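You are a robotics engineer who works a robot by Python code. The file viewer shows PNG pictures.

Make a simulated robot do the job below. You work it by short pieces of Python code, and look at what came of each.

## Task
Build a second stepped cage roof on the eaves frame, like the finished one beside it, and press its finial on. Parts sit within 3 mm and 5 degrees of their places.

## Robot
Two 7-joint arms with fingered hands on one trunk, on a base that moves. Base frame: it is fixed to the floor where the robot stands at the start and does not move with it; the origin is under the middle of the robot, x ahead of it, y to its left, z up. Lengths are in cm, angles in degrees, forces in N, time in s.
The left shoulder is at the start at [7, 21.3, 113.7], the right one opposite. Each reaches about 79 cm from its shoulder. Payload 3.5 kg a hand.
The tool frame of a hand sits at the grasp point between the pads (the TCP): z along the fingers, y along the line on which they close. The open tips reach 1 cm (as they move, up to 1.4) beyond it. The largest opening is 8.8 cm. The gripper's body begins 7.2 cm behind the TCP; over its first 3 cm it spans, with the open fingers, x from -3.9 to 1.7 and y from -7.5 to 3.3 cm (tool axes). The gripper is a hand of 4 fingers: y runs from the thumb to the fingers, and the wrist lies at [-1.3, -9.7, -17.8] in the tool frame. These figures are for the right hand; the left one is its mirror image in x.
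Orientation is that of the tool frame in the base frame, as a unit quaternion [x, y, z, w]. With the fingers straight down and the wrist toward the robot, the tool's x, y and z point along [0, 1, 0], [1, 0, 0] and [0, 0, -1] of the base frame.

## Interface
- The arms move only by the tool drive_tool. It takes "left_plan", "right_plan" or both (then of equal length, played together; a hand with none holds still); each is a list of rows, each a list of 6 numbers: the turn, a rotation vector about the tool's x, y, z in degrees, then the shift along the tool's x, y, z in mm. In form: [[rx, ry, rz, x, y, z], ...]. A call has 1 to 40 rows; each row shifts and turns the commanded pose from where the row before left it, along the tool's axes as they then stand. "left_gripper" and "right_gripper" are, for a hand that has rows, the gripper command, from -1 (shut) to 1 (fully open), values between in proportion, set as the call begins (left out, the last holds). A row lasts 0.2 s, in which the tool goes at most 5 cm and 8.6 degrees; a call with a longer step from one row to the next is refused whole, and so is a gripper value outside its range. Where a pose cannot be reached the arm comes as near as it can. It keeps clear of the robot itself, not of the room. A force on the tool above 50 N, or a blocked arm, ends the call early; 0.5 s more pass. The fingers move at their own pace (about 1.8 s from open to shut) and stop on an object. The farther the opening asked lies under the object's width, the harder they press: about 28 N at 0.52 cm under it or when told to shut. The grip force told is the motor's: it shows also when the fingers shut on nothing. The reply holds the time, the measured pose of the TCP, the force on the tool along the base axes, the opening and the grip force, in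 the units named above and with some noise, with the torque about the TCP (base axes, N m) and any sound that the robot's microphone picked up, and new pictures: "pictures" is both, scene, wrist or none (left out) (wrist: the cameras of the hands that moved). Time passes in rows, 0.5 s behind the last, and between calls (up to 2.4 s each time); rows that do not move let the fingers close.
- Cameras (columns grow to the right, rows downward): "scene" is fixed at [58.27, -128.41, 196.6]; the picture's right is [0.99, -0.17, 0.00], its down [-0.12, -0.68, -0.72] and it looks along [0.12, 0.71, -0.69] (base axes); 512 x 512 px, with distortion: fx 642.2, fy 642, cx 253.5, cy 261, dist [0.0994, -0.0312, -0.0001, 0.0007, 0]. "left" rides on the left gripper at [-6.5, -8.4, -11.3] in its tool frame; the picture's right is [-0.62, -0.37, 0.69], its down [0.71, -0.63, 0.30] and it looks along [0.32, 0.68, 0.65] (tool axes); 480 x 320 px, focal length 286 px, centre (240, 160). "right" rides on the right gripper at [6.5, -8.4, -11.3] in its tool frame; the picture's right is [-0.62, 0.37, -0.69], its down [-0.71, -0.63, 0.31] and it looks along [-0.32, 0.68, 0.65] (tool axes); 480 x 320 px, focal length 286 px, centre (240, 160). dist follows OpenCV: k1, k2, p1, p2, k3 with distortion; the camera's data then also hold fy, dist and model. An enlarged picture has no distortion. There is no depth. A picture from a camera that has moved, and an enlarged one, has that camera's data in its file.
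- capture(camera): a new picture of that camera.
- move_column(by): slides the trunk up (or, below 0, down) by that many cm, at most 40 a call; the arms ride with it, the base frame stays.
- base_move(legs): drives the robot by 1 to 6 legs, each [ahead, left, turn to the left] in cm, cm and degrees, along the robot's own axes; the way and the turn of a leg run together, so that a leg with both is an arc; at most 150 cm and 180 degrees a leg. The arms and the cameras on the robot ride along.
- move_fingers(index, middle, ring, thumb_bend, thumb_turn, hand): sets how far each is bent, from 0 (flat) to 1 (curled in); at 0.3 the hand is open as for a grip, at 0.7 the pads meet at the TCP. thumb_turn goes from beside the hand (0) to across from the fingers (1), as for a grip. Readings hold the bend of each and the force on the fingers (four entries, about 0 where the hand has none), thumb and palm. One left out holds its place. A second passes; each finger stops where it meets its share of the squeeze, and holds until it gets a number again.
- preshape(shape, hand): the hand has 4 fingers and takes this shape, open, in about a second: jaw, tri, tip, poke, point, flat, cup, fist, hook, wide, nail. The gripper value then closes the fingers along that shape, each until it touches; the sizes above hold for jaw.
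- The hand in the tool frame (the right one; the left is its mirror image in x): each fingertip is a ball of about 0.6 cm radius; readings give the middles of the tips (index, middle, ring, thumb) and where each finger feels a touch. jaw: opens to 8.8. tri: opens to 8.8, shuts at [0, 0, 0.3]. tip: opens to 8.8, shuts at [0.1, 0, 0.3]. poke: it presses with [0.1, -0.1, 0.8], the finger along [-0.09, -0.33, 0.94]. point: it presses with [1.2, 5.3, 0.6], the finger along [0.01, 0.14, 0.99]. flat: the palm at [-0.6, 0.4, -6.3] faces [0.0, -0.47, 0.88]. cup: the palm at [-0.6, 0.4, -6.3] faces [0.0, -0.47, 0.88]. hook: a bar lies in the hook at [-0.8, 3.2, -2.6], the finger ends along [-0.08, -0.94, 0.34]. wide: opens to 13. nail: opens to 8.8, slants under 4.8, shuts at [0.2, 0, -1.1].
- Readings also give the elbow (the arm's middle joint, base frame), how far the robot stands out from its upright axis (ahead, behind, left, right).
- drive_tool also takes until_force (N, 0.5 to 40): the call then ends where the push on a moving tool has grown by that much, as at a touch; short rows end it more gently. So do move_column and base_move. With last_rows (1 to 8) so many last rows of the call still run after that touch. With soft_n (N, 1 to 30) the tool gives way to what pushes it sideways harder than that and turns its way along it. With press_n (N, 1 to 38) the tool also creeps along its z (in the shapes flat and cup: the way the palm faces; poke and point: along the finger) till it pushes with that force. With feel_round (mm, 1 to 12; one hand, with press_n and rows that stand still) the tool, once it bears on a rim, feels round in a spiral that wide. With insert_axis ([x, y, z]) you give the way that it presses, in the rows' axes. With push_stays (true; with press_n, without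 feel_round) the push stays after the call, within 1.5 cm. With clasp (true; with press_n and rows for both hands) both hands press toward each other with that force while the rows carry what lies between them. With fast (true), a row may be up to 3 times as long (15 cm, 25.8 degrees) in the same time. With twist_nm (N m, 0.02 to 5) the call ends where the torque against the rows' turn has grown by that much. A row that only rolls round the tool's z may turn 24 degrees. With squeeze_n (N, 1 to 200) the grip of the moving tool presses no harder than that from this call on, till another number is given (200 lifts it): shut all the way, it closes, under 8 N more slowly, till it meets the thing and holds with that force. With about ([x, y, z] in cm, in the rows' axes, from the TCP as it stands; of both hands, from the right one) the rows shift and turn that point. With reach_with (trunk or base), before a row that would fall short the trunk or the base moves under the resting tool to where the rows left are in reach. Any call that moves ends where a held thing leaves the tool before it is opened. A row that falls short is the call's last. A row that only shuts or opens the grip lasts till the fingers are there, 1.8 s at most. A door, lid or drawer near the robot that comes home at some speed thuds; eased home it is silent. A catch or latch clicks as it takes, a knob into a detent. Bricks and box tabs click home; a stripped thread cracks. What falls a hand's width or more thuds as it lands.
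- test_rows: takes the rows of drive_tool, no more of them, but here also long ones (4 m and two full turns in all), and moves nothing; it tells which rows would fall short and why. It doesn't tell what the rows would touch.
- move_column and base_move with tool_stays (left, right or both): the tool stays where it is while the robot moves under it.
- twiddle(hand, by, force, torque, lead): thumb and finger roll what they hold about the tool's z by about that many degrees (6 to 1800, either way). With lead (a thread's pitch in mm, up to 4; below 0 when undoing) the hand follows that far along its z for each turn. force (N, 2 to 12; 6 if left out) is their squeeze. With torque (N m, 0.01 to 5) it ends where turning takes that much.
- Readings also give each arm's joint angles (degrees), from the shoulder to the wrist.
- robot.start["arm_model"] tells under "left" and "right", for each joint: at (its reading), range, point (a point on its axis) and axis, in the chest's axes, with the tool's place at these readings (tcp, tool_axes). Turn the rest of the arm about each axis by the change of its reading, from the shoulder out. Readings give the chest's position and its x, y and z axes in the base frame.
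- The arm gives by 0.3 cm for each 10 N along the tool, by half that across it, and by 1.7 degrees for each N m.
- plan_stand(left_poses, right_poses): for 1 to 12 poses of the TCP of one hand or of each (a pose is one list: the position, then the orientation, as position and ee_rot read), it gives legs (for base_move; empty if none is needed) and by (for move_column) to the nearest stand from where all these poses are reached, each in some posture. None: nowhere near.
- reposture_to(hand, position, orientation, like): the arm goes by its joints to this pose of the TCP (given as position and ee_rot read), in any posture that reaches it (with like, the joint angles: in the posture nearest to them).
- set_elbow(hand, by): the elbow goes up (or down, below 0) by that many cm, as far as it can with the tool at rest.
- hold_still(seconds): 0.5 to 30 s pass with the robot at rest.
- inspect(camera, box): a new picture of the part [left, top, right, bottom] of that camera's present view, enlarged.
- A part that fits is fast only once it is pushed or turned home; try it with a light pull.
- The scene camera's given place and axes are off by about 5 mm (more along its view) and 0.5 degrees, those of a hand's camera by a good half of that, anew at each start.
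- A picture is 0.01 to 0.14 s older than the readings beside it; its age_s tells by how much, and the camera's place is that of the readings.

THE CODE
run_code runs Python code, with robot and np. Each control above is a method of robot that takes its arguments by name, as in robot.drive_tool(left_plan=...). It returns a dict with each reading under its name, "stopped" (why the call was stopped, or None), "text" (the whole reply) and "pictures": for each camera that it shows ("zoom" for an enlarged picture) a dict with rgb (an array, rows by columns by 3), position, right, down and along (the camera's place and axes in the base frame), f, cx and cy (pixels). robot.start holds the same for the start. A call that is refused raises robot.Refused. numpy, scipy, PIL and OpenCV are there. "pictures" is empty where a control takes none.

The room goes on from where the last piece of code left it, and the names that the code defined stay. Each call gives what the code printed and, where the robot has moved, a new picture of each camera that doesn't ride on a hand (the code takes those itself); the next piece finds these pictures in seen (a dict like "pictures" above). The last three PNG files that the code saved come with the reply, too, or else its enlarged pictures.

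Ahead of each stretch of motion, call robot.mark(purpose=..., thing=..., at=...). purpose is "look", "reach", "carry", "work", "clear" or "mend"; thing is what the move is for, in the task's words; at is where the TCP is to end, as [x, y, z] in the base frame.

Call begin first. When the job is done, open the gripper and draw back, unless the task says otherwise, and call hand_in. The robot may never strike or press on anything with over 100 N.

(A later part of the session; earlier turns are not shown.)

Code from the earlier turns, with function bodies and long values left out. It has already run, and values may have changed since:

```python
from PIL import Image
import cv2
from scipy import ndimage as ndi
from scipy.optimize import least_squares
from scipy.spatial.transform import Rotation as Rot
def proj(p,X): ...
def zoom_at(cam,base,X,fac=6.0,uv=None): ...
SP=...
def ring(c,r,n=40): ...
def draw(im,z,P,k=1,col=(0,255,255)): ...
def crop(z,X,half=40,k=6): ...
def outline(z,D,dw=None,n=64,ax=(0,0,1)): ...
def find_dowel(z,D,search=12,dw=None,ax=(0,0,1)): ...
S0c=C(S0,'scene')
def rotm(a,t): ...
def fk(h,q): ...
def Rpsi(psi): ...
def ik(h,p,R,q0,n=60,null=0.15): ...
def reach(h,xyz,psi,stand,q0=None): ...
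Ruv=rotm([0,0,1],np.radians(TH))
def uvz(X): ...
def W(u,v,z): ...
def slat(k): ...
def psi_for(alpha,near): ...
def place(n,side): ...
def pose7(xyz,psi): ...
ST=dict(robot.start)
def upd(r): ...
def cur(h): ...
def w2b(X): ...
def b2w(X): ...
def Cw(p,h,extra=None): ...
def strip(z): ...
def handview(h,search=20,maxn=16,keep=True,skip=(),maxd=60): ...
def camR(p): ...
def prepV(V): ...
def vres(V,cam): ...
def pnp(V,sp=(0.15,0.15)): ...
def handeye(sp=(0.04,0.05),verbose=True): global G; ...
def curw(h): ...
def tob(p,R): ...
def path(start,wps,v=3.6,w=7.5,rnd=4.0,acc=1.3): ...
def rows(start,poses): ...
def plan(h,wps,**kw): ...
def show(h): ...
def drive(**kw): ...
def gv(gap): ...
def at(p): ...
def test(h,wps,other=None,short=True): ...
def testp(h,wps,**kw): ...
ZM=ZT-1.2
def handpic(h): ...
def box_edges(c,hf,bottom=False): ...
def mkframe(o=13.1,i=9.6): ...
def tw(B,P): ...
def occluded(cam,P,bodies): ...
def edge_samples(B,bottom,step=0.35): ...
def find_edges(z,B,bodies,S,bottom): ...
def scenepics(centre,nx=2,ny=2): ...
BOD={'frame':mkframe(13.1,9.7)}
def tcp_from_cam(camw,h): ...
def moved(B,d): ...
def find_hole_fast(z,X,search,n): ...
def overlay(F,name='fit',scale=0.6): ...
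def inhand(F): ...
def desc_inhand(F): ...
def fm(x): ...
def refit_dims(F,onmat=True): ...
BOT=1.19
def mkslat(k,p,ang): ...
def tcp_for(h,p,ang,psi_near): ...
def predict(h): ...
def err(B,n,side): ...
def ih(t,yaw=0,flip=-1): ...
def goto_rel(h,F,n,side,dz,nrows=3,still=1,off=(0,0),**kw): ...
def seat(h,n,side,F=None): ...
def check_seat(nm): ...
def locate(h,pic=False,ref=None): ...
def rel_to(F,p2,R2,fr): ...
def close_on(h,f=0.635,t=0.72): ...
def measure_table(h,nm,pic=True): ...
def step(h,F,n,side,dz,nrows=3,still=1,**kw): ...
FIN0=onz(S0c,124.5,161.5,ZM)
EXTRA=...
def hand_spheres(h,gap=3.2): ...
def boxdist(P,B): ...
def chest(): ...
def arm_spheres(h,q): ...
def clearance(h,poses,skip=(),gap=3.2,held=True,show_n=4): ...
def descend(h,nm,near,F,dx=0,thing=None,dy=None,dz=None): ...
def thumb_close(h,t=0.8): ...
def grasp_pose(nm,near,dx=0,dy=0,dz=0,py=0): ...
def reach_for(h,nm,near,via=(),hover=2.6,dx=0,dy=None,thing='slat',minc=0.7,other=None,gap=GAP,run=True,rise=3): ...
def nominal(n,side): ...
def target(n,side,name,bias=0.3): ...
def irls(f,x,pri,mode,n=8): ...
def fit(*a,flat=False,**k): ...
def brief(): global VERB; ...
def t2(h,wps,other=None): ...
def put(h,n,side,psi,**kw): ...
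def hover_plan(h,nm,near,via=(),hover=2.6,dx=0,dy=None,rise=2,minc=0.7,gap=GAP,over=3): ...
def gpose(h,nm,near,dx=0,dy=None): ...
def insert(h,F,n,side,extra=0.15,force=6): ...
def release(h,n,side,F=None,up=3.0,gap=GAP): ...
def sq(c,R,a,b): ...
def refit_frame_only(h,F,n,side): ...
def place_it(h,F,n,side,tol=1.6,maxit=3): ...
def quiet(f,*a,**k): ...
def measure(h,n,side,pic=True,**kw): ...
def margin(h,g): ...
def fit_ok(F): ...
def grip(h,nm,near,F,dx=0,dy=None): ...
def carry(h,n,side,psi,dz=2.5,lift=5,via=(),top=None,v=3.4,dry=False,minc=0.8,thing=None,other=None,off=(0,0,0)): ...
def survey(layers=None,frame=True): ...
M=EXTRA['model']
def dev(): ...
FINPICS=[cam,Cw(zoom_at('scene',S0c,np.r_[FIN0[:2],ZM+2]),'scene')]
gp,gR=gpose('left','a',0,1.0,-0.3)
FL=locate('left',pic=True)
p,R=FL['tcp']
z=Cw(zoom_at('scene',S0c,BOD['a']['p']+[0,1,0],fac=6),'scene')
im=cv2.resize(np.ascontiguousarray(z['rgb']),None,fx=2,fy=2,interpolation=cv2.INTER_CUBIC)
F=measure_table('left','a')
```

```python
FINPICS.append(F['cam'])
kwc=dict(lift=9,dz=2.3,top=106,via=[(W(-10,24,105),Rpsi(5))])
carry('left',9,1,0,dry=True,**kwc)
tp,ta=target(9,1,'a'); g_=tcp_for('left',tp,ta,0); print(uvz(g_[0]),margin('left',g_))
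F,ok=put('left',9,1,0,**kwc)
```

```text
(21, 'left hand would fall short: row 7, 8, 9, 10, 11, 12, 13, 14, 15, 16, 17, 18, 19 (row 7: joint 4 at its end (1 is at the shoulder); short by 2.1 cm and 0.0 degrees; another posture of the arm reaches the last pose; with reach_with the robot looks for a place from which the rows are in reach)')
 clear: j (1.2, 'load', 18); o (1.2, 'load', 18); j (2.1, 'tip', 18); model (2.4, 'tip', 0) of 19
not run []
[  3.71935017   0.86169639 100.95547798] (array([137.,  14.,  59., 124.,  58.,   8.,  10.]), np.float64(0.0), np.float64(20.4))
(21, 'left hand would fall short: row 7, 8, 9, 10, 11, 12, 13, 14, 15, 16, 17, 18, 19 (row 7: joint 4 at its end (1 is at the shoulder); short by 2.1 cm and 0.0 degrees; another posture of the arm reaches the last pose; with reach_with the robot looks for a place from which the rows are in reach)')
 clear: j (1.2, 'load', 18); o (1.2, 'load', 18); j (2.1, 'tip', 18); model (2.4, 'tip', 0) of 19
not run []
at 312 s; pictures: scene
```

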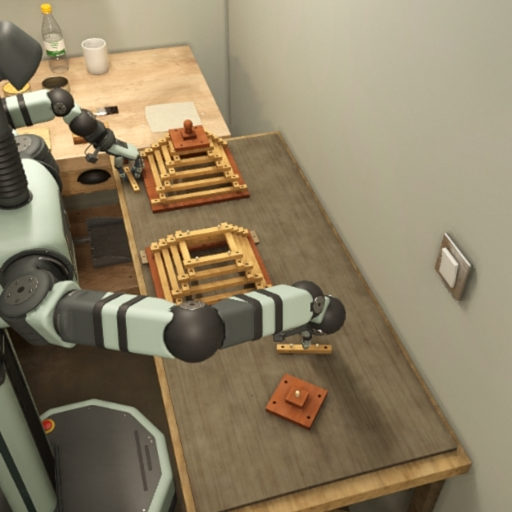

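```python
p,R=curw('left')
for via in ([(W(-9,30,103),Rpsi(-30)),(W(2,16,105.5),Rpsi(-25))],
            [(W(-9,32,102),Rpsi(-25)),(W(3,20,105.5),Rpsi(-20))],
            [(W(-8,30,102),Rpsi(-15)),(W(4,20,105),Rpsi(-10))]):
    carry('left',9,1,0,dry=True,lift=7,dz=2.3,top=105.5,via=via)
```

```text
(21, 'every row is in reach')
 clear: j (1.2, 'load', 18); o (1.2, 'load', 18); j (2.1, 'tip', 18); model (2.4, 'tip', 0) of 19
not run []
(21, 'every row is in reach')
 clear: j (1.2, 'load', 19); o (1.2, 'load', 19); j (2.1, 'tip', 19); model (2.3, 'tip', 0) of 20
not run []
(21, 'every row is in reach')
 clear: j (1.2, 'load', 18); o (1.2, 'load', 18); j (2.1, 'tip', 18); model (2.4, 'tip', 0) of 19
not run []
at 312 s; pictures: scene
```

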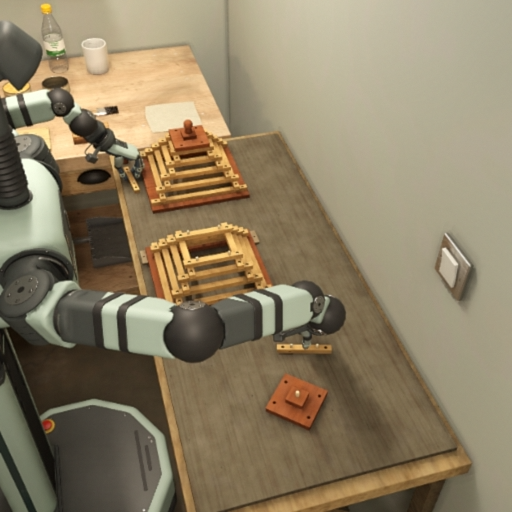

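```python
F,ok=put('left',9,1,0,lift=7,dz=2.3,top=105.5,via=[(W(-9,30,103),Rpsi(-20)),(W(3,18,105.5),Rpsi(-15))])
```

```text
(21, 'every row is in reach')
 clear: j (1.2, 'load', 18); o (1.2, 'load', 18); j (2.1, 'tip', 18); model (2.3, 'tip', 0) of 19
left t 317.0 uvz [  3.87   1.14 103.48] psi 1.29 tilt [0.48 0.33] F [-0.5, 0.3, 0.8] T [0.03, -0.05, -0.03] gap 1.16 grip 8.0 ff [4.5, 0.3, 1.6, 0.1, 6.5, 0.0] 
   q [132.7, 19.6, 69.9, 123.4, 68.8, 6.7, 7.1] stop: None
   [[-0.35, 1.16, 0.4], [0.89, 1.11, 0.23], [2.36, 0.82, 0.01], [-0.04, -1.22, 0.17]] [0.65, 0.66, 0.68, 0.65, 1.0]
 edges h:frame 34/34 h:h 9/9 h:c 22/22 h:f 11/11 h:i 8/9 h:p 23/23 h:e 4/5 h:b 8/10 h:d 1/6 h:r 39/39 h:g 36/38 h:j 23/23 h:o 43/43 h:a 60/61 s:a 50/50 s:a 49/49 | holes h:c1 0.2 h:p1 1.0 h:g0 0.9 h:a1 0.9 s:a0 0.1 s:a1 0.2 s:a0 0.1 s:a1 0.3
 body d [-0.02  0.04  0.06  0.98 -0.92  0.54] sd [0.003 0.004 0.005 0.052 0.216 0.032] | cam d [-0.01 -0.02 -0.21  0.13  0.2  -0.01] sd [0.01 0.01 0.01 0.02 0.02 0.02]
 in hand: pos [-0.93 -0.07 -0.31] yaw -6.34 pitch -0.13 roll -0.30
 hole errors mm (u,v,z): -end [ 2.28  3.37 25.49] +end [ 0.97  3.35 26.32] roll 1.05
 move [ 0.98 -0.64  0.83 -3.47 -1.11 13.49]
left t 317.9 uvz [  3.88   0.67 102.24] psi 0.64 tilt [ 0.08 -0.08] F [-0.6, -0.6, -0.7] T [-0.02, 0.04, 0.02] gap 1.16 grip 8.3 ff [4.5, 0.2, 1.6, 0.0, 6.4, 0.1] 
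   q [131.1, 19.0, 69.0, 123.5, 67.7, 8.2, 7.2] stop: None
   [[-0.35, 1.16, 0.4], [0.89, 1.11, 0.23], [2.36, 0.82, 0.01], [-0.04, -1.22, 0.17]] [0.65, 0.66, 0.68, 0.65, 1.0]
 edges h:frame 35/35 h:h 9/9 h:c 25/25 h:i 9/9 h:p 25/25 h:b 9/11 h:r 43/43 h:g 9/11 h:q 2/2 h:j 20/20 h:o 40/40 h:a 62/62 s:a 50/50 s:a 49/49 | holes h:a1 1.1 s:a0 0.1 s:a1 0.2 s:a0 0.1 s:a1 0.2
 body d [-0.07  0.13 -0.09  0.23  0.08  0.15] sd [0.002 0.005 0.005 0.052 0.211 0.032] | cam d [ 0.06  0.15  0.01  0.14  0.28 -0.04] sd [0.01 0.01 0.01 0.02 0.02 0.02]
 in hand: pos [-0.92 -0.08 -0.31] yaw -6.38 pitch -0.13 roll -0.25
 hole errors mm (u,v,z): -end [ 0.68  0.05 12.65] +end [ 0.21  0.04 13.09] roll 0.33
 worst 0.69 mm, grip drift 0.06 deg
left t 319.9 uvz [  3.91   0.82 100.9 ] psi 0.16 tilt [-0.65 -0.33] F [-0.5, 0.1, 0.9] T [-0.02, 0.0, 0.02] gap 1.27 grip 8.2 ff [4.3, 0.7, 1.3, 0.0, 6.1, 0.0] 
   q [129.5, 19.2, 67.9, 123.7, 66.5, 9.8, 6.7] stop: None
 edges h:frame 36/36 h:h 8/8 h:c 25/25 h:i 9/9 h:p 25/25 h:b 7/9 h:r 23/48 h:g 9/11 h:q 2/2 h:j 17/17 h:o 44/47 h:a 53/61 s:a 52/52 s:a 51/51 | holes h:g0 1.2 h:a1 0.8 s:a0 0.1 s:a1 0.1 s:a0 0.1 s:a1 0.1
 body d [-0.17 -0.04  0.01  0.52  0.39 -0.62] sd [0.002 0.004 0.005 0.053 0.237 0.032] | cam d [-0.03  0.02 -0.1   0.11  0.15 -0.13] sd [0.01 0.01 0.01 0.02 0.03 0.02]
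 in hand: pos [-0.99 -0.13 -0.33] yaw -5.65 pitch -0.57 roll 0.19
 hole errors mm (u,v,z): -end [-0.41 -0.02  0.18] +end [ 0.15 -0.03  0.86] roll -0.75
 SEATED
at 320 s; pictures: scene, fit.png
```

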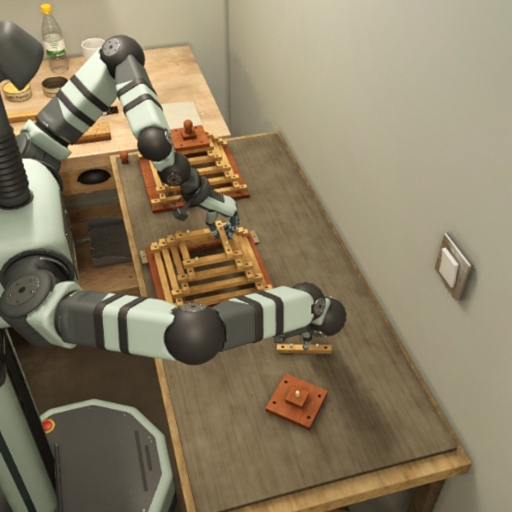

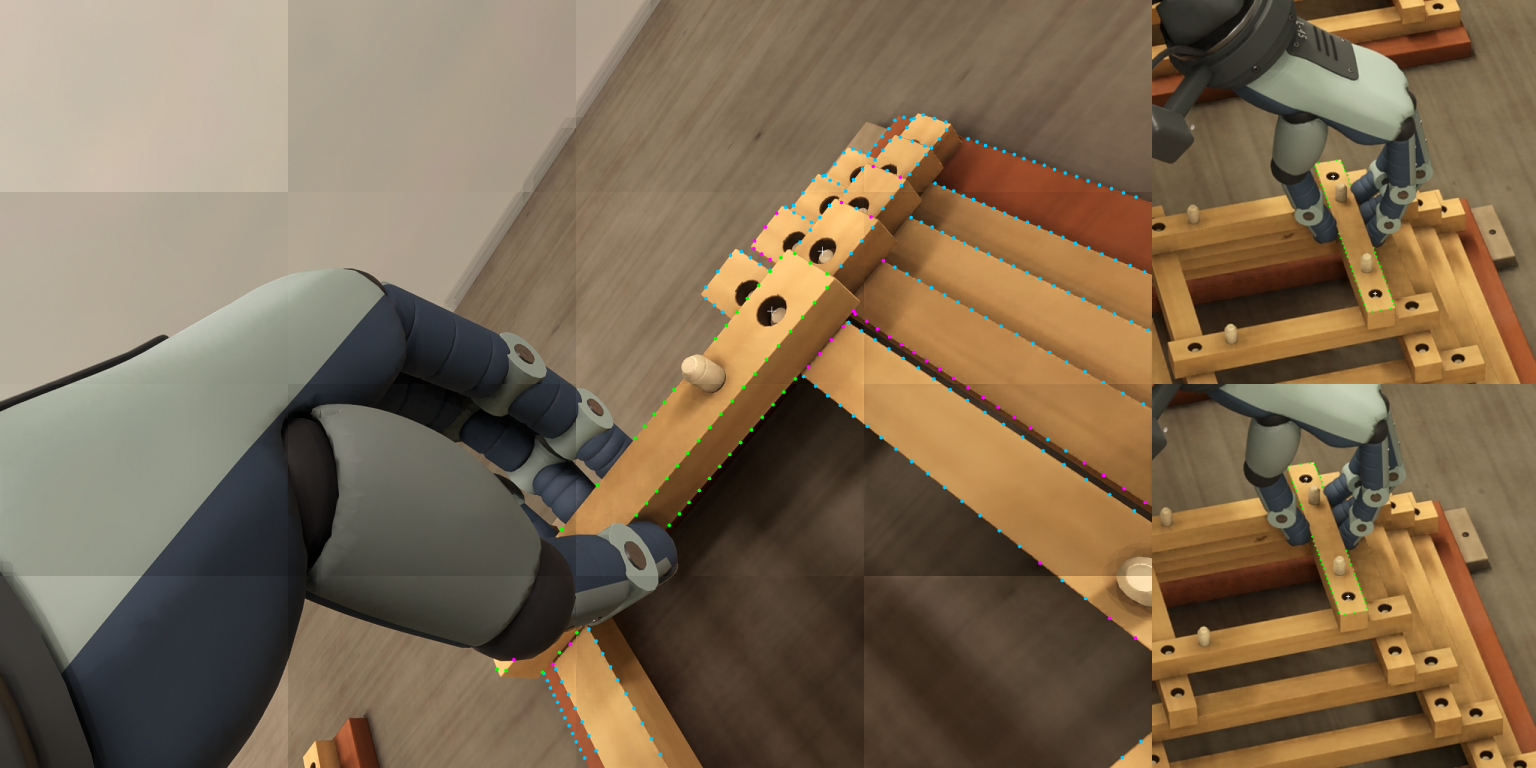

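```python
PROF=np.array([(1.0,0),(1.0,0.35),(0.72,1.4),(0.72,1.55),(1.2,2.0),(1.2,2.8),(0.55,3.6),(0.0,3.75)])
def prof_pts(PR,ds=0.08,na=120):
    I=[]
    for i in range(len(PR)-1):
        n=max(1,int(np.linalg.norm(PR[i+1]-PR[i])/ds)); I+=[i+t/n for t in range(n)]
    I=np.array(I+[len(PR)-1.]); th=np.arange(na)*2*np.pi/na
    return np.repeat(I,na),np.tile(th,len(I)),len(I),na
def fin_xyz(PR,I,th,p,R):
    k=np.arange(len(PR)); r=np.interp(I,k,PR[:,0]); z=np.interp(I,k,PR[:,1]); return np.c_[r*np.cos(th),r*np.sin(th),z]@R.T+p
def fin_contour(z,PR,p,R,step=3.0):
    I,th,nr,na=prof_pts(PR); uv=proj(z,fin_xyz(PR,I,th,p,R)); o=uv.min(0)-10; k=3.0; q=(uv-o)*k; w,h=(q.max(0)+30).astype(int)
    m=np.zeros((h,w),np.uint8); Q=q.reshape(nr,na,2)
    for i in range(nr-1): cv2.fillConvexPoly(m,np.round(cv2.convexHull(np.vstack(Q[i:i+2]).astype(np.float32))*16).astype(np.int32),255,cv2.LINE_8,4)
    c=max(cv2.findContours(m,cv2.RETR_EXTERNAL,cv2.CHAIN_APPROX_NONE)[0],key=len)[:,0].astype(float)
    cs=ndi.gaussian_filter1d(c,6,axis=0,mode='wrap'); t=np.roll(cs,-3,0)-np.roll(cs,3,0); n=np.c_[t[:,1],-t[:,0]]; n/=np.linalg.norm(n,axis=1)[:,None]
    if ((c-c.mean(0))*n).sum()<0: n=-n
    s=slice(None,None,int(step*k)); c,n=c[s],n[s]
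    from scipy.spatial import cKDTree
    d,j=cKDTree(q).query(c,k=12); jj=j[np.arange(len(c)),(((q[j]-c[:,None])*n[:,None]).sum(2)-0.05*d).argmax(1)]
    return I[jj],th[jj],uv[jj],n
def fin_edges(z,PR,p,R,S):
    I,th,uv,n=fin_contour(z,PR,p,R); h,w=z['rgb'].shape[:2]
    ok=(uv[:,0]>S+6)&(uv[:,0]<w-S-6)&(uv[:,1]>S+6)&(uv[:,1]<h-S-6); I,th,uv,n=I[ok],th[ok],uv[ok],n[ok]
    if not len(I): return None
    s=np.arange(-S-5,S+5.01,0.5); t=np.c_[-n[:,1],n[:,0]]
    Q=uv[:,None,None]+s[None,:,None,None]*n[:,None,None]+np.array([-1.5,0,1.5])[None,None,:,None]*t[:,None,None]-0.5
    C=cv2.remap(z['rgb'],Q[...,0].reshape(len(I),-1).astype(np.float32),Q[...,1].reshape(len(I),-1).astype(np.float32),cv2.INTER_LINEAR).astype(float).reshape(len(I),len(s),3,3).mean(2)
    g=np.linalg.norm(ndi.gaussian_filter1d(C,2.0,axis=1,order=1),axis=2)*2; red=(C[...,0]+3)/(C[...,1]+3)
    good=(np.roll(red,7,1)>1.75)&(np.roll(red,-7,1)<1.62)&(np.roll(red,-7,1)>1.04)&(np.roll(C[...,0]-C[...,2],-7,1)>4)
    pk=(g>=np.roll(g,1,1))&(g>np.roll(g,-1,1))&(abs(s)<=S)&good; sc=np.where(pk,g*np.exp(-0.5*(s/S)**2),0); k=np.clip(sc.argmax(1),1,len(s)-2); i=np.arange(len(I))
    a,b,c=g[i,k-1],g[i,k],g[i,k+1]; off=s[k]+0.5*np.clip(0.5*(a-c)/np.minimum(a-2*b+c,-1e-6),-1,1); ok=sc[i,k]>1.5
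    return dict(I=I[ok],th=th[ok],uv=(uv+off[:,None]*n)[ok],n=n[ok])
def fin_fit(views,p,R,PR,pri=(0.3,0.3,0.02,0.05,0.05),ppri=1e-4,stages=(16,8,4,3),campri=0.0):
    n=len(PR); x=np.zeros(5+2*n+2*len(views)); sg=np.r_[pri,np.full(2*n,ppri),np.full(2*len(views),max(campri,1e-4))]; sg[5+1]=1e-5; sg[5+2*n-2]=1e-5
    def un(x):
        Rn=Rot.from_rotvec(np.radians([x[3],x[4],0])).as_matrix()@R
        return p+x[:3]+R[:,2]*2.3-Rn[:,2]*2.3,Rn,PR+x[5:5+2*n].reshape(n,2)
    for S in stages:
        pp,RR,P2=un(x); E=[fin_edges(z,P2,pp,RR,max(2.5,S*min(1,z['f']/np.linalg.norm(pp-z['position'])/60))) for z in views]
        def f(x,split=False):
            pp,RR,P2=un(x); r=[((proj(z,fin_xyz(P2,e['I'],e['th'],pp,RR))+x[5+2*n+2*i:5+2*n+2*i+2]-e['uv'])*e['n']).sum(1) if e is not None and len(e['I']) else np.zeros(0) for i,(z,e) in enumerate(zip(views,E))]
            return r if split else np.r_[np.concatenate(r)/max(1,S/5),x/sg]
        x=least_squares(f,x,loss='soft_l1',f_scale=1.0,x_scale=sg).x
    pp,RR,P2=un(x); rs=f(x,True); print(' finial',uvz(pp).round(2),'tilt',np.degrees(RR[:2,2]@Ruv[:2,:2]).round(1),' '.join('%d/%d'%((abs(r)<1.5).sum(),len(r)) for r in rs),x[5+2*n:].round(1) if campri else '')
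    return pp,RR,P2,E
def fin_show(views,p,R,PR,name='fin',E=None,k=None):
    ims=[]
    for i,z in enumerate(views):
        X=p+R[:,2]*1.6; half=int(3.2*z['f']/((X-z['position'])@z['along'])); kk=max(1,int(round(260/half))); c=crop(z,X,half=half,k=kk); im=np.ascontiguousarray(c['rgb']).copy()
        I,th,uv,n=fin_contour(c,PR,p,R,step=5)
        for a in uv: cv2.circle(im,(int(a[0]),int(a[1])),1,(0,255,255),-1)
        draw(im,c,fin_xyz(PR,np.full(60,5.),np.linspace(0,2*np.pi,60),p,R),col=(0,255,0))
        ims.append(cv2.resize(im,(512,512)))
    while len(ims)%3: ims.append(np.zeros_like(ims[0]))
    Image.fromarray(np.vstack([np.hstack(ims[i:i+3]) for i in range(0,len(ims),3)])).save(name+'.png')
FV=[FINPICS[0],FL['cam'],FINPICS[-1],Cw(zoom_at('scene',S0c,np.r_[FIN0[:2],ZM+2]),'scene')]
fp,fR,P2,E=fin_fit(FV,np.r_[FIN0[:2],ZM]+[0.1,-0.2,0],np.eye(3),PROF,stages=(30,16,8))
fp,fR,P2,E=fin_fit(FV,fp,np.eye(3),PROF,ppri=0.12,stages=(10,6,4,3,3),campri=2)
print(P2.round(2).tolist()); fin_show(FV,fp,fR,P2)
```

```text
finial [-12.68  51.5   89.21] tilt [-0. -0.] 95/106 59/102 22/121 58/61 
 finial [-12.69  51.5   89.21] tilt [ 0. -0.] 127/128 115/117 29/29 64/64 [ 0.6 -0.1  0.8 -1.9 -4.1  3.7  0.1  0.2]
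[[1.01, 0.0], [1.02, 0.36], [0.76, 1.31], [0.84, 1.46], [1.19, 1.81], [1.19, 2.79], [0.9, 3.22], [0.0, 3.73]]
at 320 s; pictures: fin.png
```

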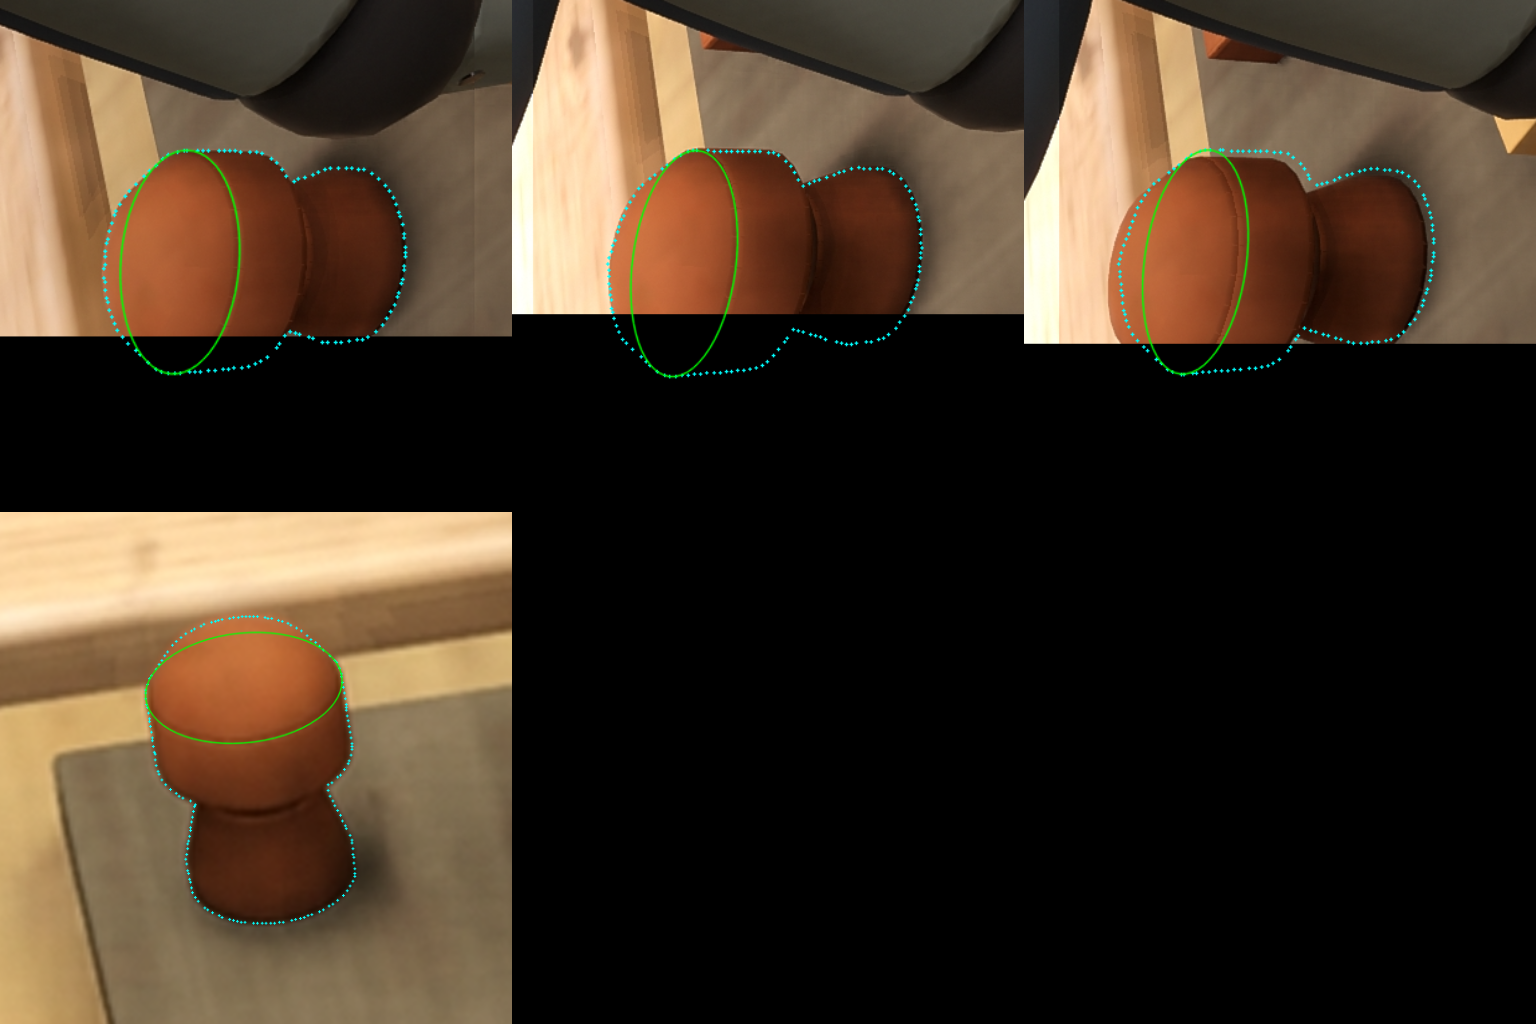

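```python
PROF=P2.copy(); PROF[0]=(1.0,0); PROF[1]=(1.0,0.36); FINP=np.r_[fp[:2],ZM]
EXTRA['finial']['p']=FINP.copy()
release('left',9,1,F)
def fin_grasp(psi,P=None):
    R=Rpsi(psi); P=FINP if P is None else P
    return P+[0,0,2.3+0.27]-R@[0.15,-0.15,0],R
p,R=curw('left')
for psi in (35,55):
    gp,gR=fin_grasp(psi); print(psi,margin('left',(gp,gR)))
    for via in ([(W(3,18,106),Rpsi(-15)),(W(-10,32,104),Rpsi(-10)),(W(-13,47,100),Rpsi(psi*0.6))],):
        wps=[(p+[0,0,1.5],R)]+via+[(gp+[0,0,5.5],gR),(gp+[0,0,2.5],gR)]
        print(testp('left',wps+[(gp,gR)])); ps=path((p,R),wps); clearance('left',ps+[(gp,gR)],gap=3.6,skip=('finial',),show_n=6)
```

```text
left t 322.4 uvz [  3.65   0.76 103.78] psi 0.16 tilt [-0.57 -0.41] F [0.0, -0.6, 0.0] T [0.01, 0.0, 0.01] gap 2.62 grip 0.0 ff [0.1, 0.0, 0.1, 0.0, 0.1, 0.1] 
   q [133.3, 20.1, 69.9, 122.7, 67.4, 4.6, 5.4] stop: None
35 (array([ 94., 122.,  88., 119.,  58.,  16., -70.]), np.float64(0.0), np.float64(24.9))
(21, 'every row is in reach')
 clear: model (0.9, 'tip', 21); a (2.4, 'tip', 0); j (3.7, 'tip', 0); g (4.2, 'tip', 0); o (5.1, 'tip', 0); d (5.9, 'tip', 2) of 22
55 (array([ 82., 117.,  95., 123.,  63.,  28., -41.]), np.float64(0.0), np.float64(20.7))
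(24, 'left hand would fall short: row 11 (row 11: joint 5 at its end (1 is at the shoulder); short by 2.0 cm and 0.0 degrees; another posture of the arm reaches the last pose; with reach_with the robot looks for a place from which the rows are in reach)')
 clear: model (1.2, 'tip', 23); a (2.4, 'tip', 0); j (3.7, 'tip', 0); g (4.2, 'tip', 0); o (5.1, 'tip', 0); d (5.9, 'tip', 2) of 24
at 322 s; pictures: scene
```

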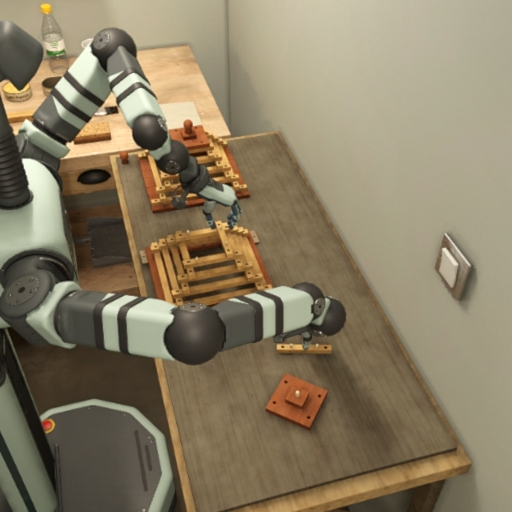

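```python
psi=35; gp,gR=fin_grasp(psi); p,R=curw('left')
wps=[(p+[0,0,1.5],R),(W(3,18,106),Rpsi(-15)),(W(-10,32,104),Rpsi(-10)),(W(-13,47,100),Rpsi(psi*0.6)),(gp+[0,0,5.5],gR),(gp+[0,0,2.5],gR)]
robot.mark(purpose='reach',thing='finial',at=at(gp))
drive(left_plan=plan('left',wps)+[[0.]*6],left_gripper=gv(3.7)); show('left')
F=locate('right')
gp,gR=gpose('right','n',80)
robot.mark(purpose='reach',thing='slat of layer 9',at=at(gp))
F=grip('right','n',80,F)
if F: carry('right',9,-1,14,lift=9,dz=2.3,top=106.5,via=[(W(8,-17,106),Rpsi(55))],dry=True)
```

```text
left t 328.6 uvz [-12.29  51.49  94.08] psi 35.13 tilt [-0.15 -0.05] F [-0.1, 0.1, 0.5] T [-0.02, -0.03, 0.01] gap 3.6 grip 0.1 ff [0.1, 0.1, 0.0, 0.0, 0.0, 0.2] 
   q [88.7, 121.9, 94.0, 119.5, 58.3, 13.5, -67.7] stop: None
 edges h:frame 68/71 h:h 29/29 h:c 16/16 h:i 10/10 h:n 2/8 | holes h:h0 0.6 h:c1 0.3
 body d [0. 0. 0. 0. 0. 0.] sd [0.3 0.3 0.3 1.  1.  1. ] | cam d [ 0.05 -0.49 -0.17 -0.07  0.34 -0.22] sd [0.03 0.03 0.04 0.09 0.07 0.06]
 tcp by vision [ 14.15 -25.95  93.03] psi 86.65 tilt [-0.35  0.13]
right t 329.8 uvz [ 14.24 -26.27  90.22] psi 86.72 tilt [ 0.46 -0.01] F [-0.7, 0.0, 0.1] T [-0.02, -0.01, 0.0] gap 2.52 grip 0.1 ff [0.0, 0.0, 0.0, 0.0, 0.1, 0.1] 
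   q [106.2, 42.0, 53.2, 74.8, 34.2, -41.8, -120.0] stop: None
 edges h:frame 39/39 h:h 15/16 h:c 11/11 h:n 47/47 | holes h:h0 0.1 h:c1 0.3 h:n0 0.2
 body d [0. 0. 0. 0. 0. 0.] sd [0.3 0.3 0.3 1.  1.  1. ] | cam d [-0.02 -0.47  0.08 -0.04  0.    0.03] sd [0.02 0.01 0.01 0.03 0.06 0.03]
 tcp by vision [ 14.22 -25.94  90.19] psi 86.72 tilt [0.4  0.03]
right t 332.0 uvz [ 14.24 -26.28  90.23] psi 86.72 tilt [ 0.46 -0.01] F [-0.3, 0.5, 0.2] T [-0.01, -0.04, 0.01] gap 1.04 grip 8.2 ff [5.4, 0.8, 1.2, 0.0, 7.4, 0.0] 
   q [106.2, 42.0, 53.2, 74.8, 34.3, -41.8, -120.0] stop: None
  trim 0.0 [[0.39, 0.94, 0.44], [-0.9, 1.01, 0.15], [-2.32, 0.7, -0.05], [0.13, -1.3, 0.17]] [0.66, 0.68, 0.69, 0.64, 1.0]
 edges h:frame 39/39 h:h 16/16 h:c 11/11 h:n 60/61 s:n 28/31 s:n 30/35 | holes h:h0 0.1 h:n0 0.3 s:n1 0.2 s:n1 0.1 h:c1 0.3
 body d [ 0.02  0.17 -0.03 -0.09 -0.58 -1.15] sd [0.013 0.033 0.043 0.216 0.186 0.146] | cam d [-0.01 -0.45  0.09 -0.07  0.04 -0.02] sd [0.03 0.03 0.04 0.1  0.07 0.04]
 in hand: pos [ 0.03 -0.39 -0.16] yaw 7.70 pitch 0.27 roll 0.11
(17, 'every row is in reach')
 clear: o (1.2, 'load', 15); j (1.2, 'load', 15); q (2.7, 'load', 15); o (2.8, 'tip', 15) of 16
not run []
at 332 s; pictures: scene, fit.png
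```

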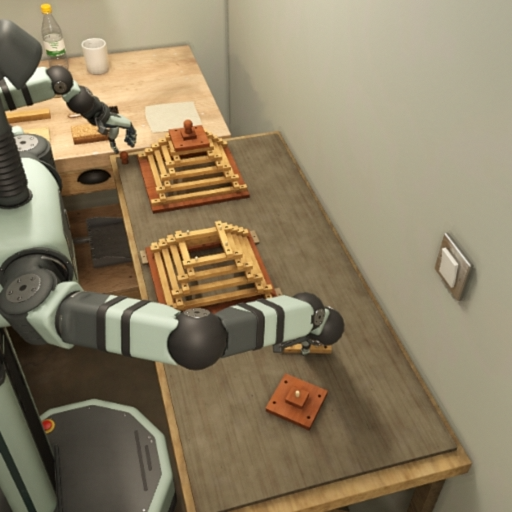

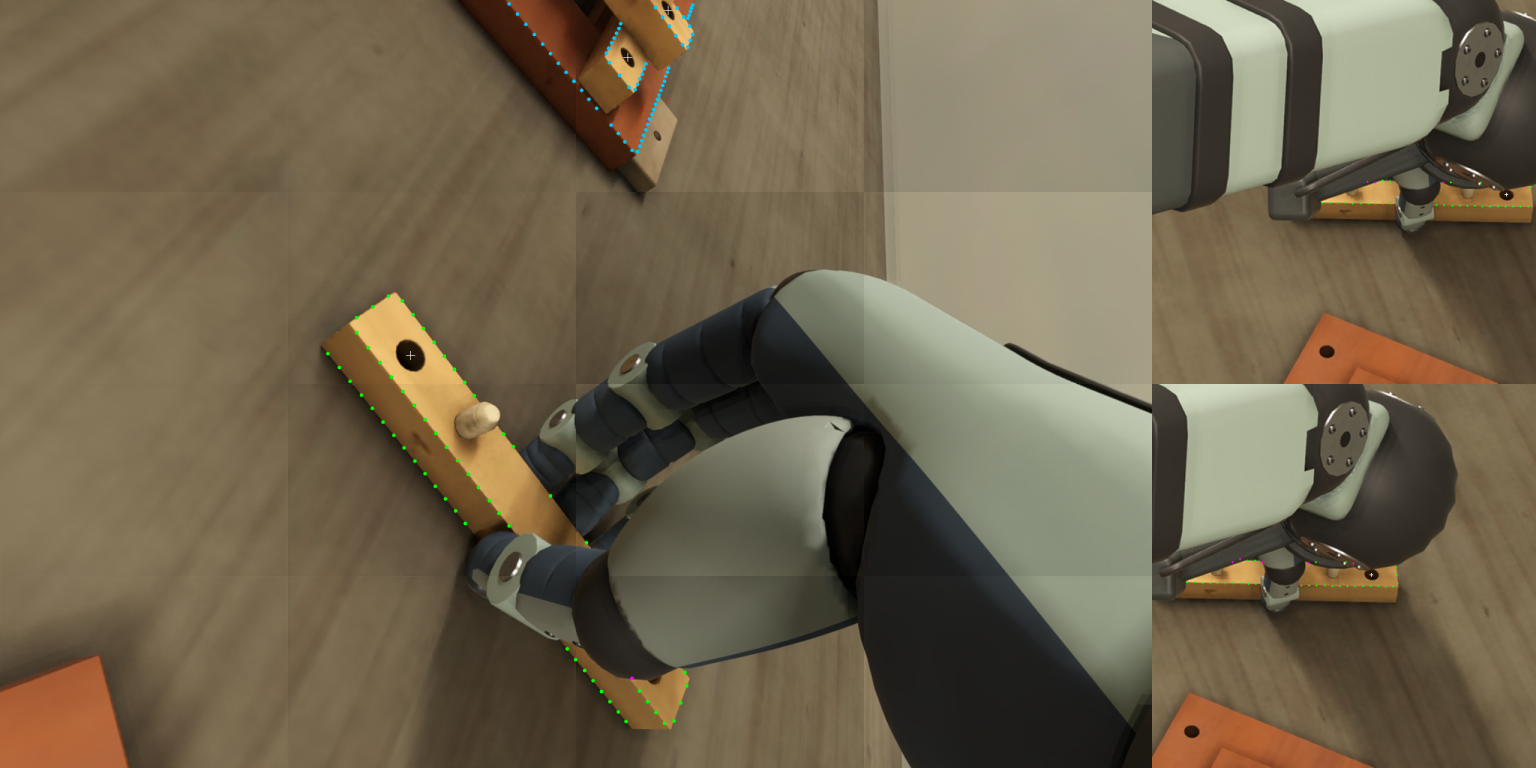

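```python
F,ok=put('right',9,-1,14,lift=9,dz=2.3,top=106.5,via=[(W(8,-17,106),Rpsi(55))])
```

```text
(17, 'every row is in reach')
 clear: o (1.2, 'load', 15); j (1.2, 'load', 15); q (2.7, 'load', 15); o (2.8, 'tip', 15) of 16
right t 336.1 uvz [ -3.14  -0.11 103.32] psi 14.29 tilt [0.14 0.18] F [0.0, 0.1, -0.2] T [0.02, 0.01, -0.01] gap 0.87 grip 7.2 ff [5.1, 1.0, 1.5, 0.1, 7.5, 0.0] 
   q [138.6, 0.8, 76.0, 124.2, 68.2, 0.5, 26.6] stop: None
   [[0.43, 1.01, 0.4], [-0.89, 1.05, 0.28], [-2.38, 0.87, -0.02], [0.02, -1.37, 0.26]] [0.65, 0.67, 0.69, 0.65, 1.0]
 edges h:frame 62/62 h:k 9/9 h:h 10/10 h:f 43/43 h:i 11/11 h:m 37/37 h:e 39/73 h:b 8/8 h:l 55/58 h:d 62/62 h:g 12/13 h:q 57/57 h:j 37/48 h:o 20/20 h:a 34/34 h:n 59/61 s:n 49/49 s:n 50/50 | holes h:b1 0.8 h:l1 1.1 h:d0 0.5 h:g1 0.3 h:q1 1.0 h:j0 0.5 h:o0 1.1 h:a1 0.4 h:n0 0.3 s:n0 0.1 s:n1 0.1 s:n0 0.2 s:n1 0.1
 body d [ 0.06  0.04  0.14 -0.64 -0.54  2.03] sd [0.002 0.004 0.004 0.052 0.215 0.029] | cam d [ 0.11 -0.06 -0.05 -0.08  0.22 -0.18] sd [0.01 0.   0.   0.01 0.02 0.01]
 in hand: pos [ 0.02 -0.47 -0.22] yaw 5.68 pitch 1.18 roll -0.37
 hole errors mm (u,v,z): -end [ 3.6   0.41 25.08] +end [ 0.24  0.34 23.81] roll 0.53
 move [ 0.42  0.86  2.15 -0.59 -1.87 11.97]
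right t 337.4 uvz [ -3.31  -0.19 102.12] psi 11.77 tilt [-0.44  1.09] F [0.4, -0.4, 0.1] T [0.01, 0.04, 0.05] gap 0.84 grip 6.6 ff [4.6, 1.2, 1.5, 0.0, 7.4, 0.0] 
   q [137.4, -0.2, 75.0, 125.0, 68.2, 1.9, 30.6] stop: None
   [[0.43, 1.01, 0.4], [-0.93, 0.87, 0.14], [-2.38, 0.87, -0.02], [0.1, -1.22, 0.18]] [0.65, 0.68, 0.69, 0.65, 1.0]
 edges h:frame 62/62 h:k 10/10 h:h 9/9 h:f 43/43 h:i 10/10 h:m 39/39 h:e 37/72 h:b 11/11 h:l 55/58 h:d 61/61 h:g 12/13 h:q 58/58 h:j 38/49 h:o 14/15 h:a 30/31 h:n 58/62 s:n 48/48 s:n 49/49 | holes h:b1 1.1 h:l1 1.3 h:d0 0.5 h:g1 0.4 h:q1 1.1 h:j0 0.7 h:o0 0.7 h:a1 0.7 h:n0 0.3 s:n0 0.2 s:n1 0.1 s:n0 0.1 s:n1 0.2
 body d [ 0.23 -0.    0.01  0.38  0.73 -0.54] sd [0.002 0.004 0.004 0.049 0.212 0.029] | cam d [ 0.11 -0.11 -0.03 -0.08  0.31 -0.01] sd [0.   0.   0.   0.01 0.01 0.01]
 in hand: pos [ 0.05 -0.43 -0.2 ] yaw 6.29 pitch 1.06 roll 0.15
 hole errors mm (u,v,z): -end [ 0.19 -0.91 11.43] +end [ 1.6  -0.93 12.06] roll -0.52
 worst 1.85 mm, grip drift 0.82 deg
 move [-0.46 -0.46 -0.91  1.17 -0.88 -0.77]
right t 338.2 uvz [ -3.44  -0.17 102.11] psi 12.50 tilt [-0.14  0.55] F [0.2, 0.5, 0.7] T [0.01, 0.0, 0.03] gap 1.01 grip 8.0 ff [5.0, 1.0, 1.2, 0.0, 7.1, 0.0] 
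   q [137.8, -0.8, 75.2, 124.9, 68.4, 1.6, 30.3] stop: None
   [[0.43, 1.01, 0.4], [-0.88, 0.9, 0.13], [-2.38, 0.87, -0.02], [0.1, -1.22, 0.18]] [0.66, 0.68, 0.69, 0.64, 1.0]
 edges h:frame 58/59 h:k 11/11 h:h 10/10 h:f 43/43 h:i 10/10 h:m 41/41 h:e 36/69 h:b 10/10 h:l 59/61 h:d 62/62 h:g 12/12 h:q 57/57 h:j 38/48 h:o 11/15 h:a 29/31 h:n 60/62 s:n 51/51 s:n 49/49 | holes h:b1 1.1 h:l1 1.2 h:d0 0.4 h:g1 0.4 h:q1 0.8 h:j0 0.8 h:o0 1.4 h:a1 0.7 h:n0 0.4 s:n0 0.2 s:n1 0.1 s:n0 0.1 s:n1 0.3
 body d [ 0.15  0.    0.12  0.91 -0.54  0.58] sd [0.002 0.003 0.004 0.049 0.202 0.029] | cam d [ 0.04 -0.04  0.1  -0.07  0.3  -0.05] sd [0.   0.   0.   0.01 0.02 0.01]
 in hand: pos [ 0.02 -0.47 -0.21] yaw 5.58 pitch 0.40 roll -0.69
 hole errors mm (u,v,z): -end [-0.31 -0.14 12.32] +end [-0.83 -0.14 12.87] roll 0.53
 worst 0.84 mm, grip drift 1.24 deg
right t 340.5 uvz [ -3.19  -0.04 100.8 ] psi 12.18 tilt [-0.5   0.11] F [-0.1, -0.7, 3.7] T [-0.01, 0.0, 0.01] gap 0.81 grip 3.5 ff [2.6, 0.3, 0.6, 0.0, 3.2, 0.0] 
   q [136.2, -2.2, 73.7, 124.2, 67.8, 3.1, 30.5] stop: None
 edges h:frame 56/56 h:k 10/10 h:h 7/10 h:f 43/43 h:i 10/10 h:m 39/39 h:e 33/67 h:b 10/10 h:l 54/59 h:d 53/63 h:g 10/12 h:q 46/57 h:j 16/31 h:o 7/9 h:a 27/28 h:n 57/62 s:n 42/42 s:n 42/42 | holes h:b1 1.0 h:l1 1.4 h:d0 1.5 h:g1 1.2 h:q1 1.8 h:o0 0.7 h:a1 1.1 h:n0 0.8 s:n0 0.3 s:n1 0.2 s:n0 0.3 s:n1 0.1 h:j0 8.2
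 body d [ 0.05  0.02  0.16  0.34 -0.67  0.28] sd [0.002 0.004 0.004 0.054 0.207 0.03 ] | cam d [ 0.11  0.09 -0.03 -0.12  0.23 -0.09] sd [0.01 0.   0.   0.01 0.02 0.01]
 in hand: pos [ 0.02 -0.53 -0.31] yaw 5.52 pitch 0.48 roll -1.47
 hole errors mm (u,v,z): -end [0.08 0.37 0.03] +end [-0.14  0.37  0.07] roll 0.95
 SEATED
at 341 s; pictures: scene, fit.png
```

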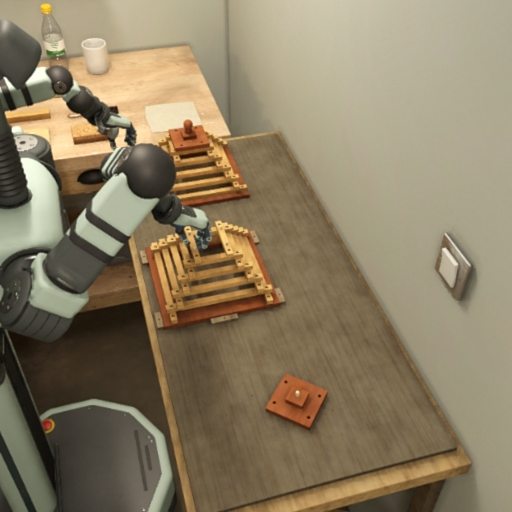

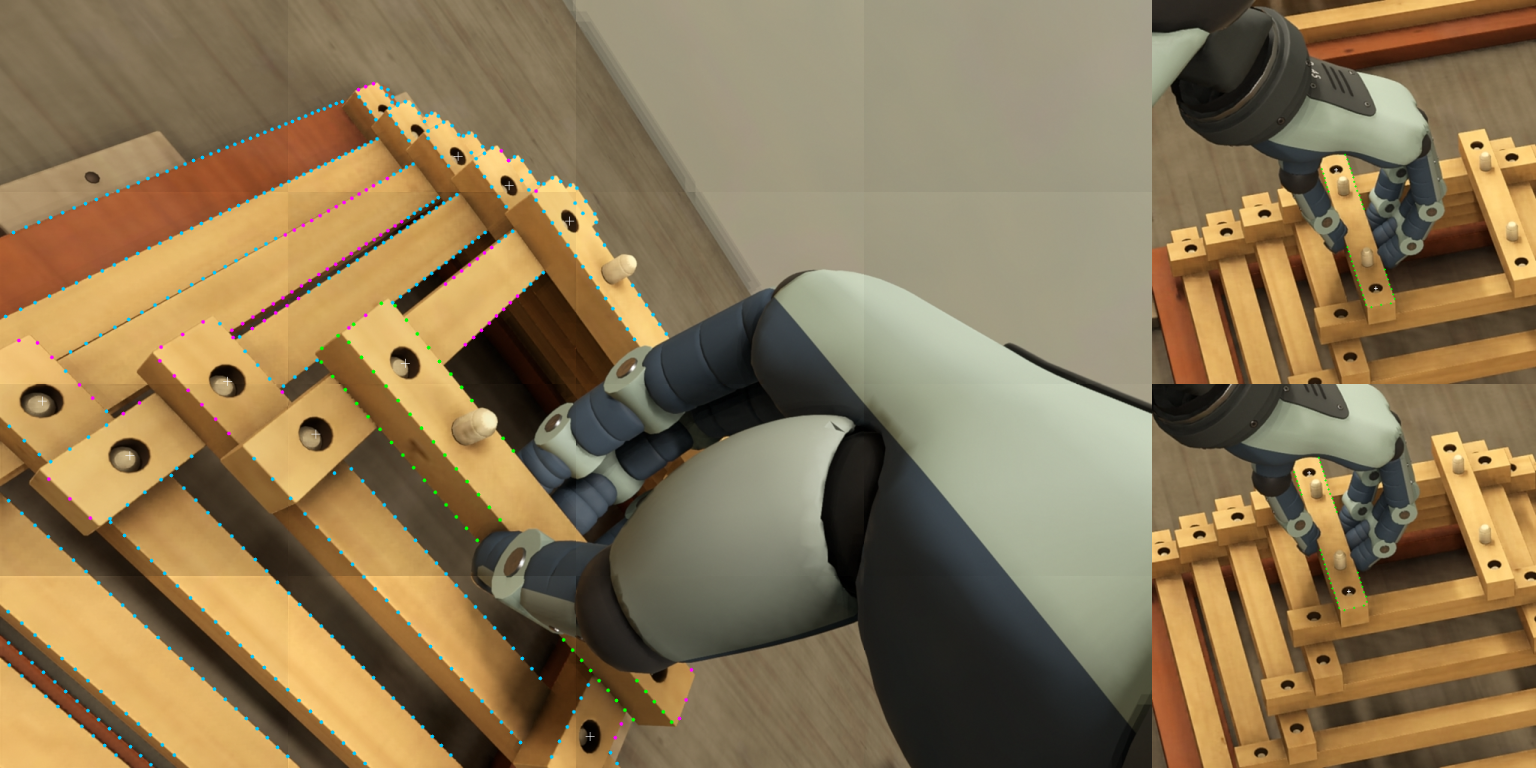

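```python
release('right',9,-1,F)
def mkcap(p,ang,a=4.6,b=1.8):
    return dict(name='cap',p=np.array(p,float),R=rotm([0,0,1],np.radians(ang)),boxes=[((0,0,-BOT/2),(a,a,BOT/2)),((0,0,.6),(b,b,.6)),((0,0,1.8),(.4,.4,.62))],
      edges=box_edges((0,0,-BOT/2),(a,a,BOT/2),True)+box_edges((0,0,.6),(b,b,.6),False),holes=np.array([[x,y,0] for x in(-3.6,3.6) for y in(-2.7,2.7)]),dowels=np.zeros((0,3)))
C0=EXTRA.pop('cap'); BOD['cap']=mkcap(C0['p'],np.degrees(np.arctan2(C0['R'][1,0],C0['R'][0,0])))
sp=[Cw(zoom_at('scene',S0c,BOD['cap']['p']),'scene')]
Fc=fit(None,sp,'cap',flat=True,stages=(14,8,6)); BOD['cap']=Fc['B']; B=BOD['cap']
print(uvz(B['p']),np.degrees(np.arctan2(B['R'][1,0],B['R'][0,0])))
z=sp[0]; im=cv2.resize(np.ascontiguousarray(z['rgb']),None,fx=2,fy=2,interpolation=cv2.INTER_CUBIC)
for a,b,kd in B['edges']: draw(im,z,tw(B,np.array([a,b])),k=2)
for Hh in B['holes']: draw(im,z,ring(tw(B,Hh),0.33),k=2)
for zz_,rr in((1.2,.4),(2.2,.4),(2.45,.28)): draw(im,z,ring(tw(B,np.array([0,0,zz_])),rr),k=2,col=(0,255,0))
Image.fromarray(im).save('a.png')
quiet(survey,[7,8,9],frame=False); dev()
```

```text
right t 343.0 uvz [ -3.37  -0.02 103.79] psi 12.18 tilt [-0.43  0.2 ] F [0.5, -0.2, 0.3] T [0.03, 0.0, 0.0] gap 2.53 grip 0.0 ff [0.1, 0.0, 0.0, 0.1, 0.1, 0.0] 
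   q [139.8, 0.4, 76.3, 123.6, 68.3, -1.9, 28.1] stop: None
 edges s:cap 134/144 | holes s:cap0 0.1 s:cap1 0.0 s:cap2 0.1 s:cap3 0.1
 body d [-0.    0.   -0.   -0.    0.   -0.03] sd [0.002 0.003 0.    0.001 0.001 0.034] | cam d [0. 0. 0. 0. 0. 0.] sd [0.12 0.12 0.12 0.15 0.15 0.15]
[  8.45674834 -38.23605428  90.38211674] -36.12655158594678
k (1, -1) [[-0.2, 0.2], [-0.1, 0.2]]; h (1, 1) [[-0.2, -0.3], [-0.1, -0.3]]; c (2, -1) [[0.1, -0.0], [0.1, -0.3]]; f (2, 1) [[-0.1, 0.0], [-0.1, -0.0]]; m (3, -1) [[0.2, -0.3], [-0.4, -0.4]]; i (3, 1) [[0.4, -0.5], [-0.4, -0.5]]; p (4, -1) [[0.1, -0.6], [0.1, -0.2]]; e (4, 1) [[-0.5, -0.4], [-0.5, -0.2]]; l (5, -1) [[0.1, -1.1], [-0.5, -1.1]]; b (5, 1) [[0.1, -0.8], [-0.5, -0.8]]; r (6, -1) [[0.5, -1.3], [0.5, -0.7]]; d (6, 1) [[-0.3, -1.5], [-0.3, -1.0]]; q (7, -1) [[0.4, -0.9], [-0.2, -0.9]]; g (7, 1) [[0.5, -1.2], [-0.2, -1.2]]; o (8, -1) [[0.5, -0.6], [0.5, -0.9]]; j (8, 1) [[0.0, -1.6], [0.0, -0.9]]; n (9, -1) [[0.2, -0.4], [-0.2, -0.4]]; a (9, 1) [[0.2, -0.9], [0.2, -0.9]];
at 343 s; pictures: scene, a.png
```

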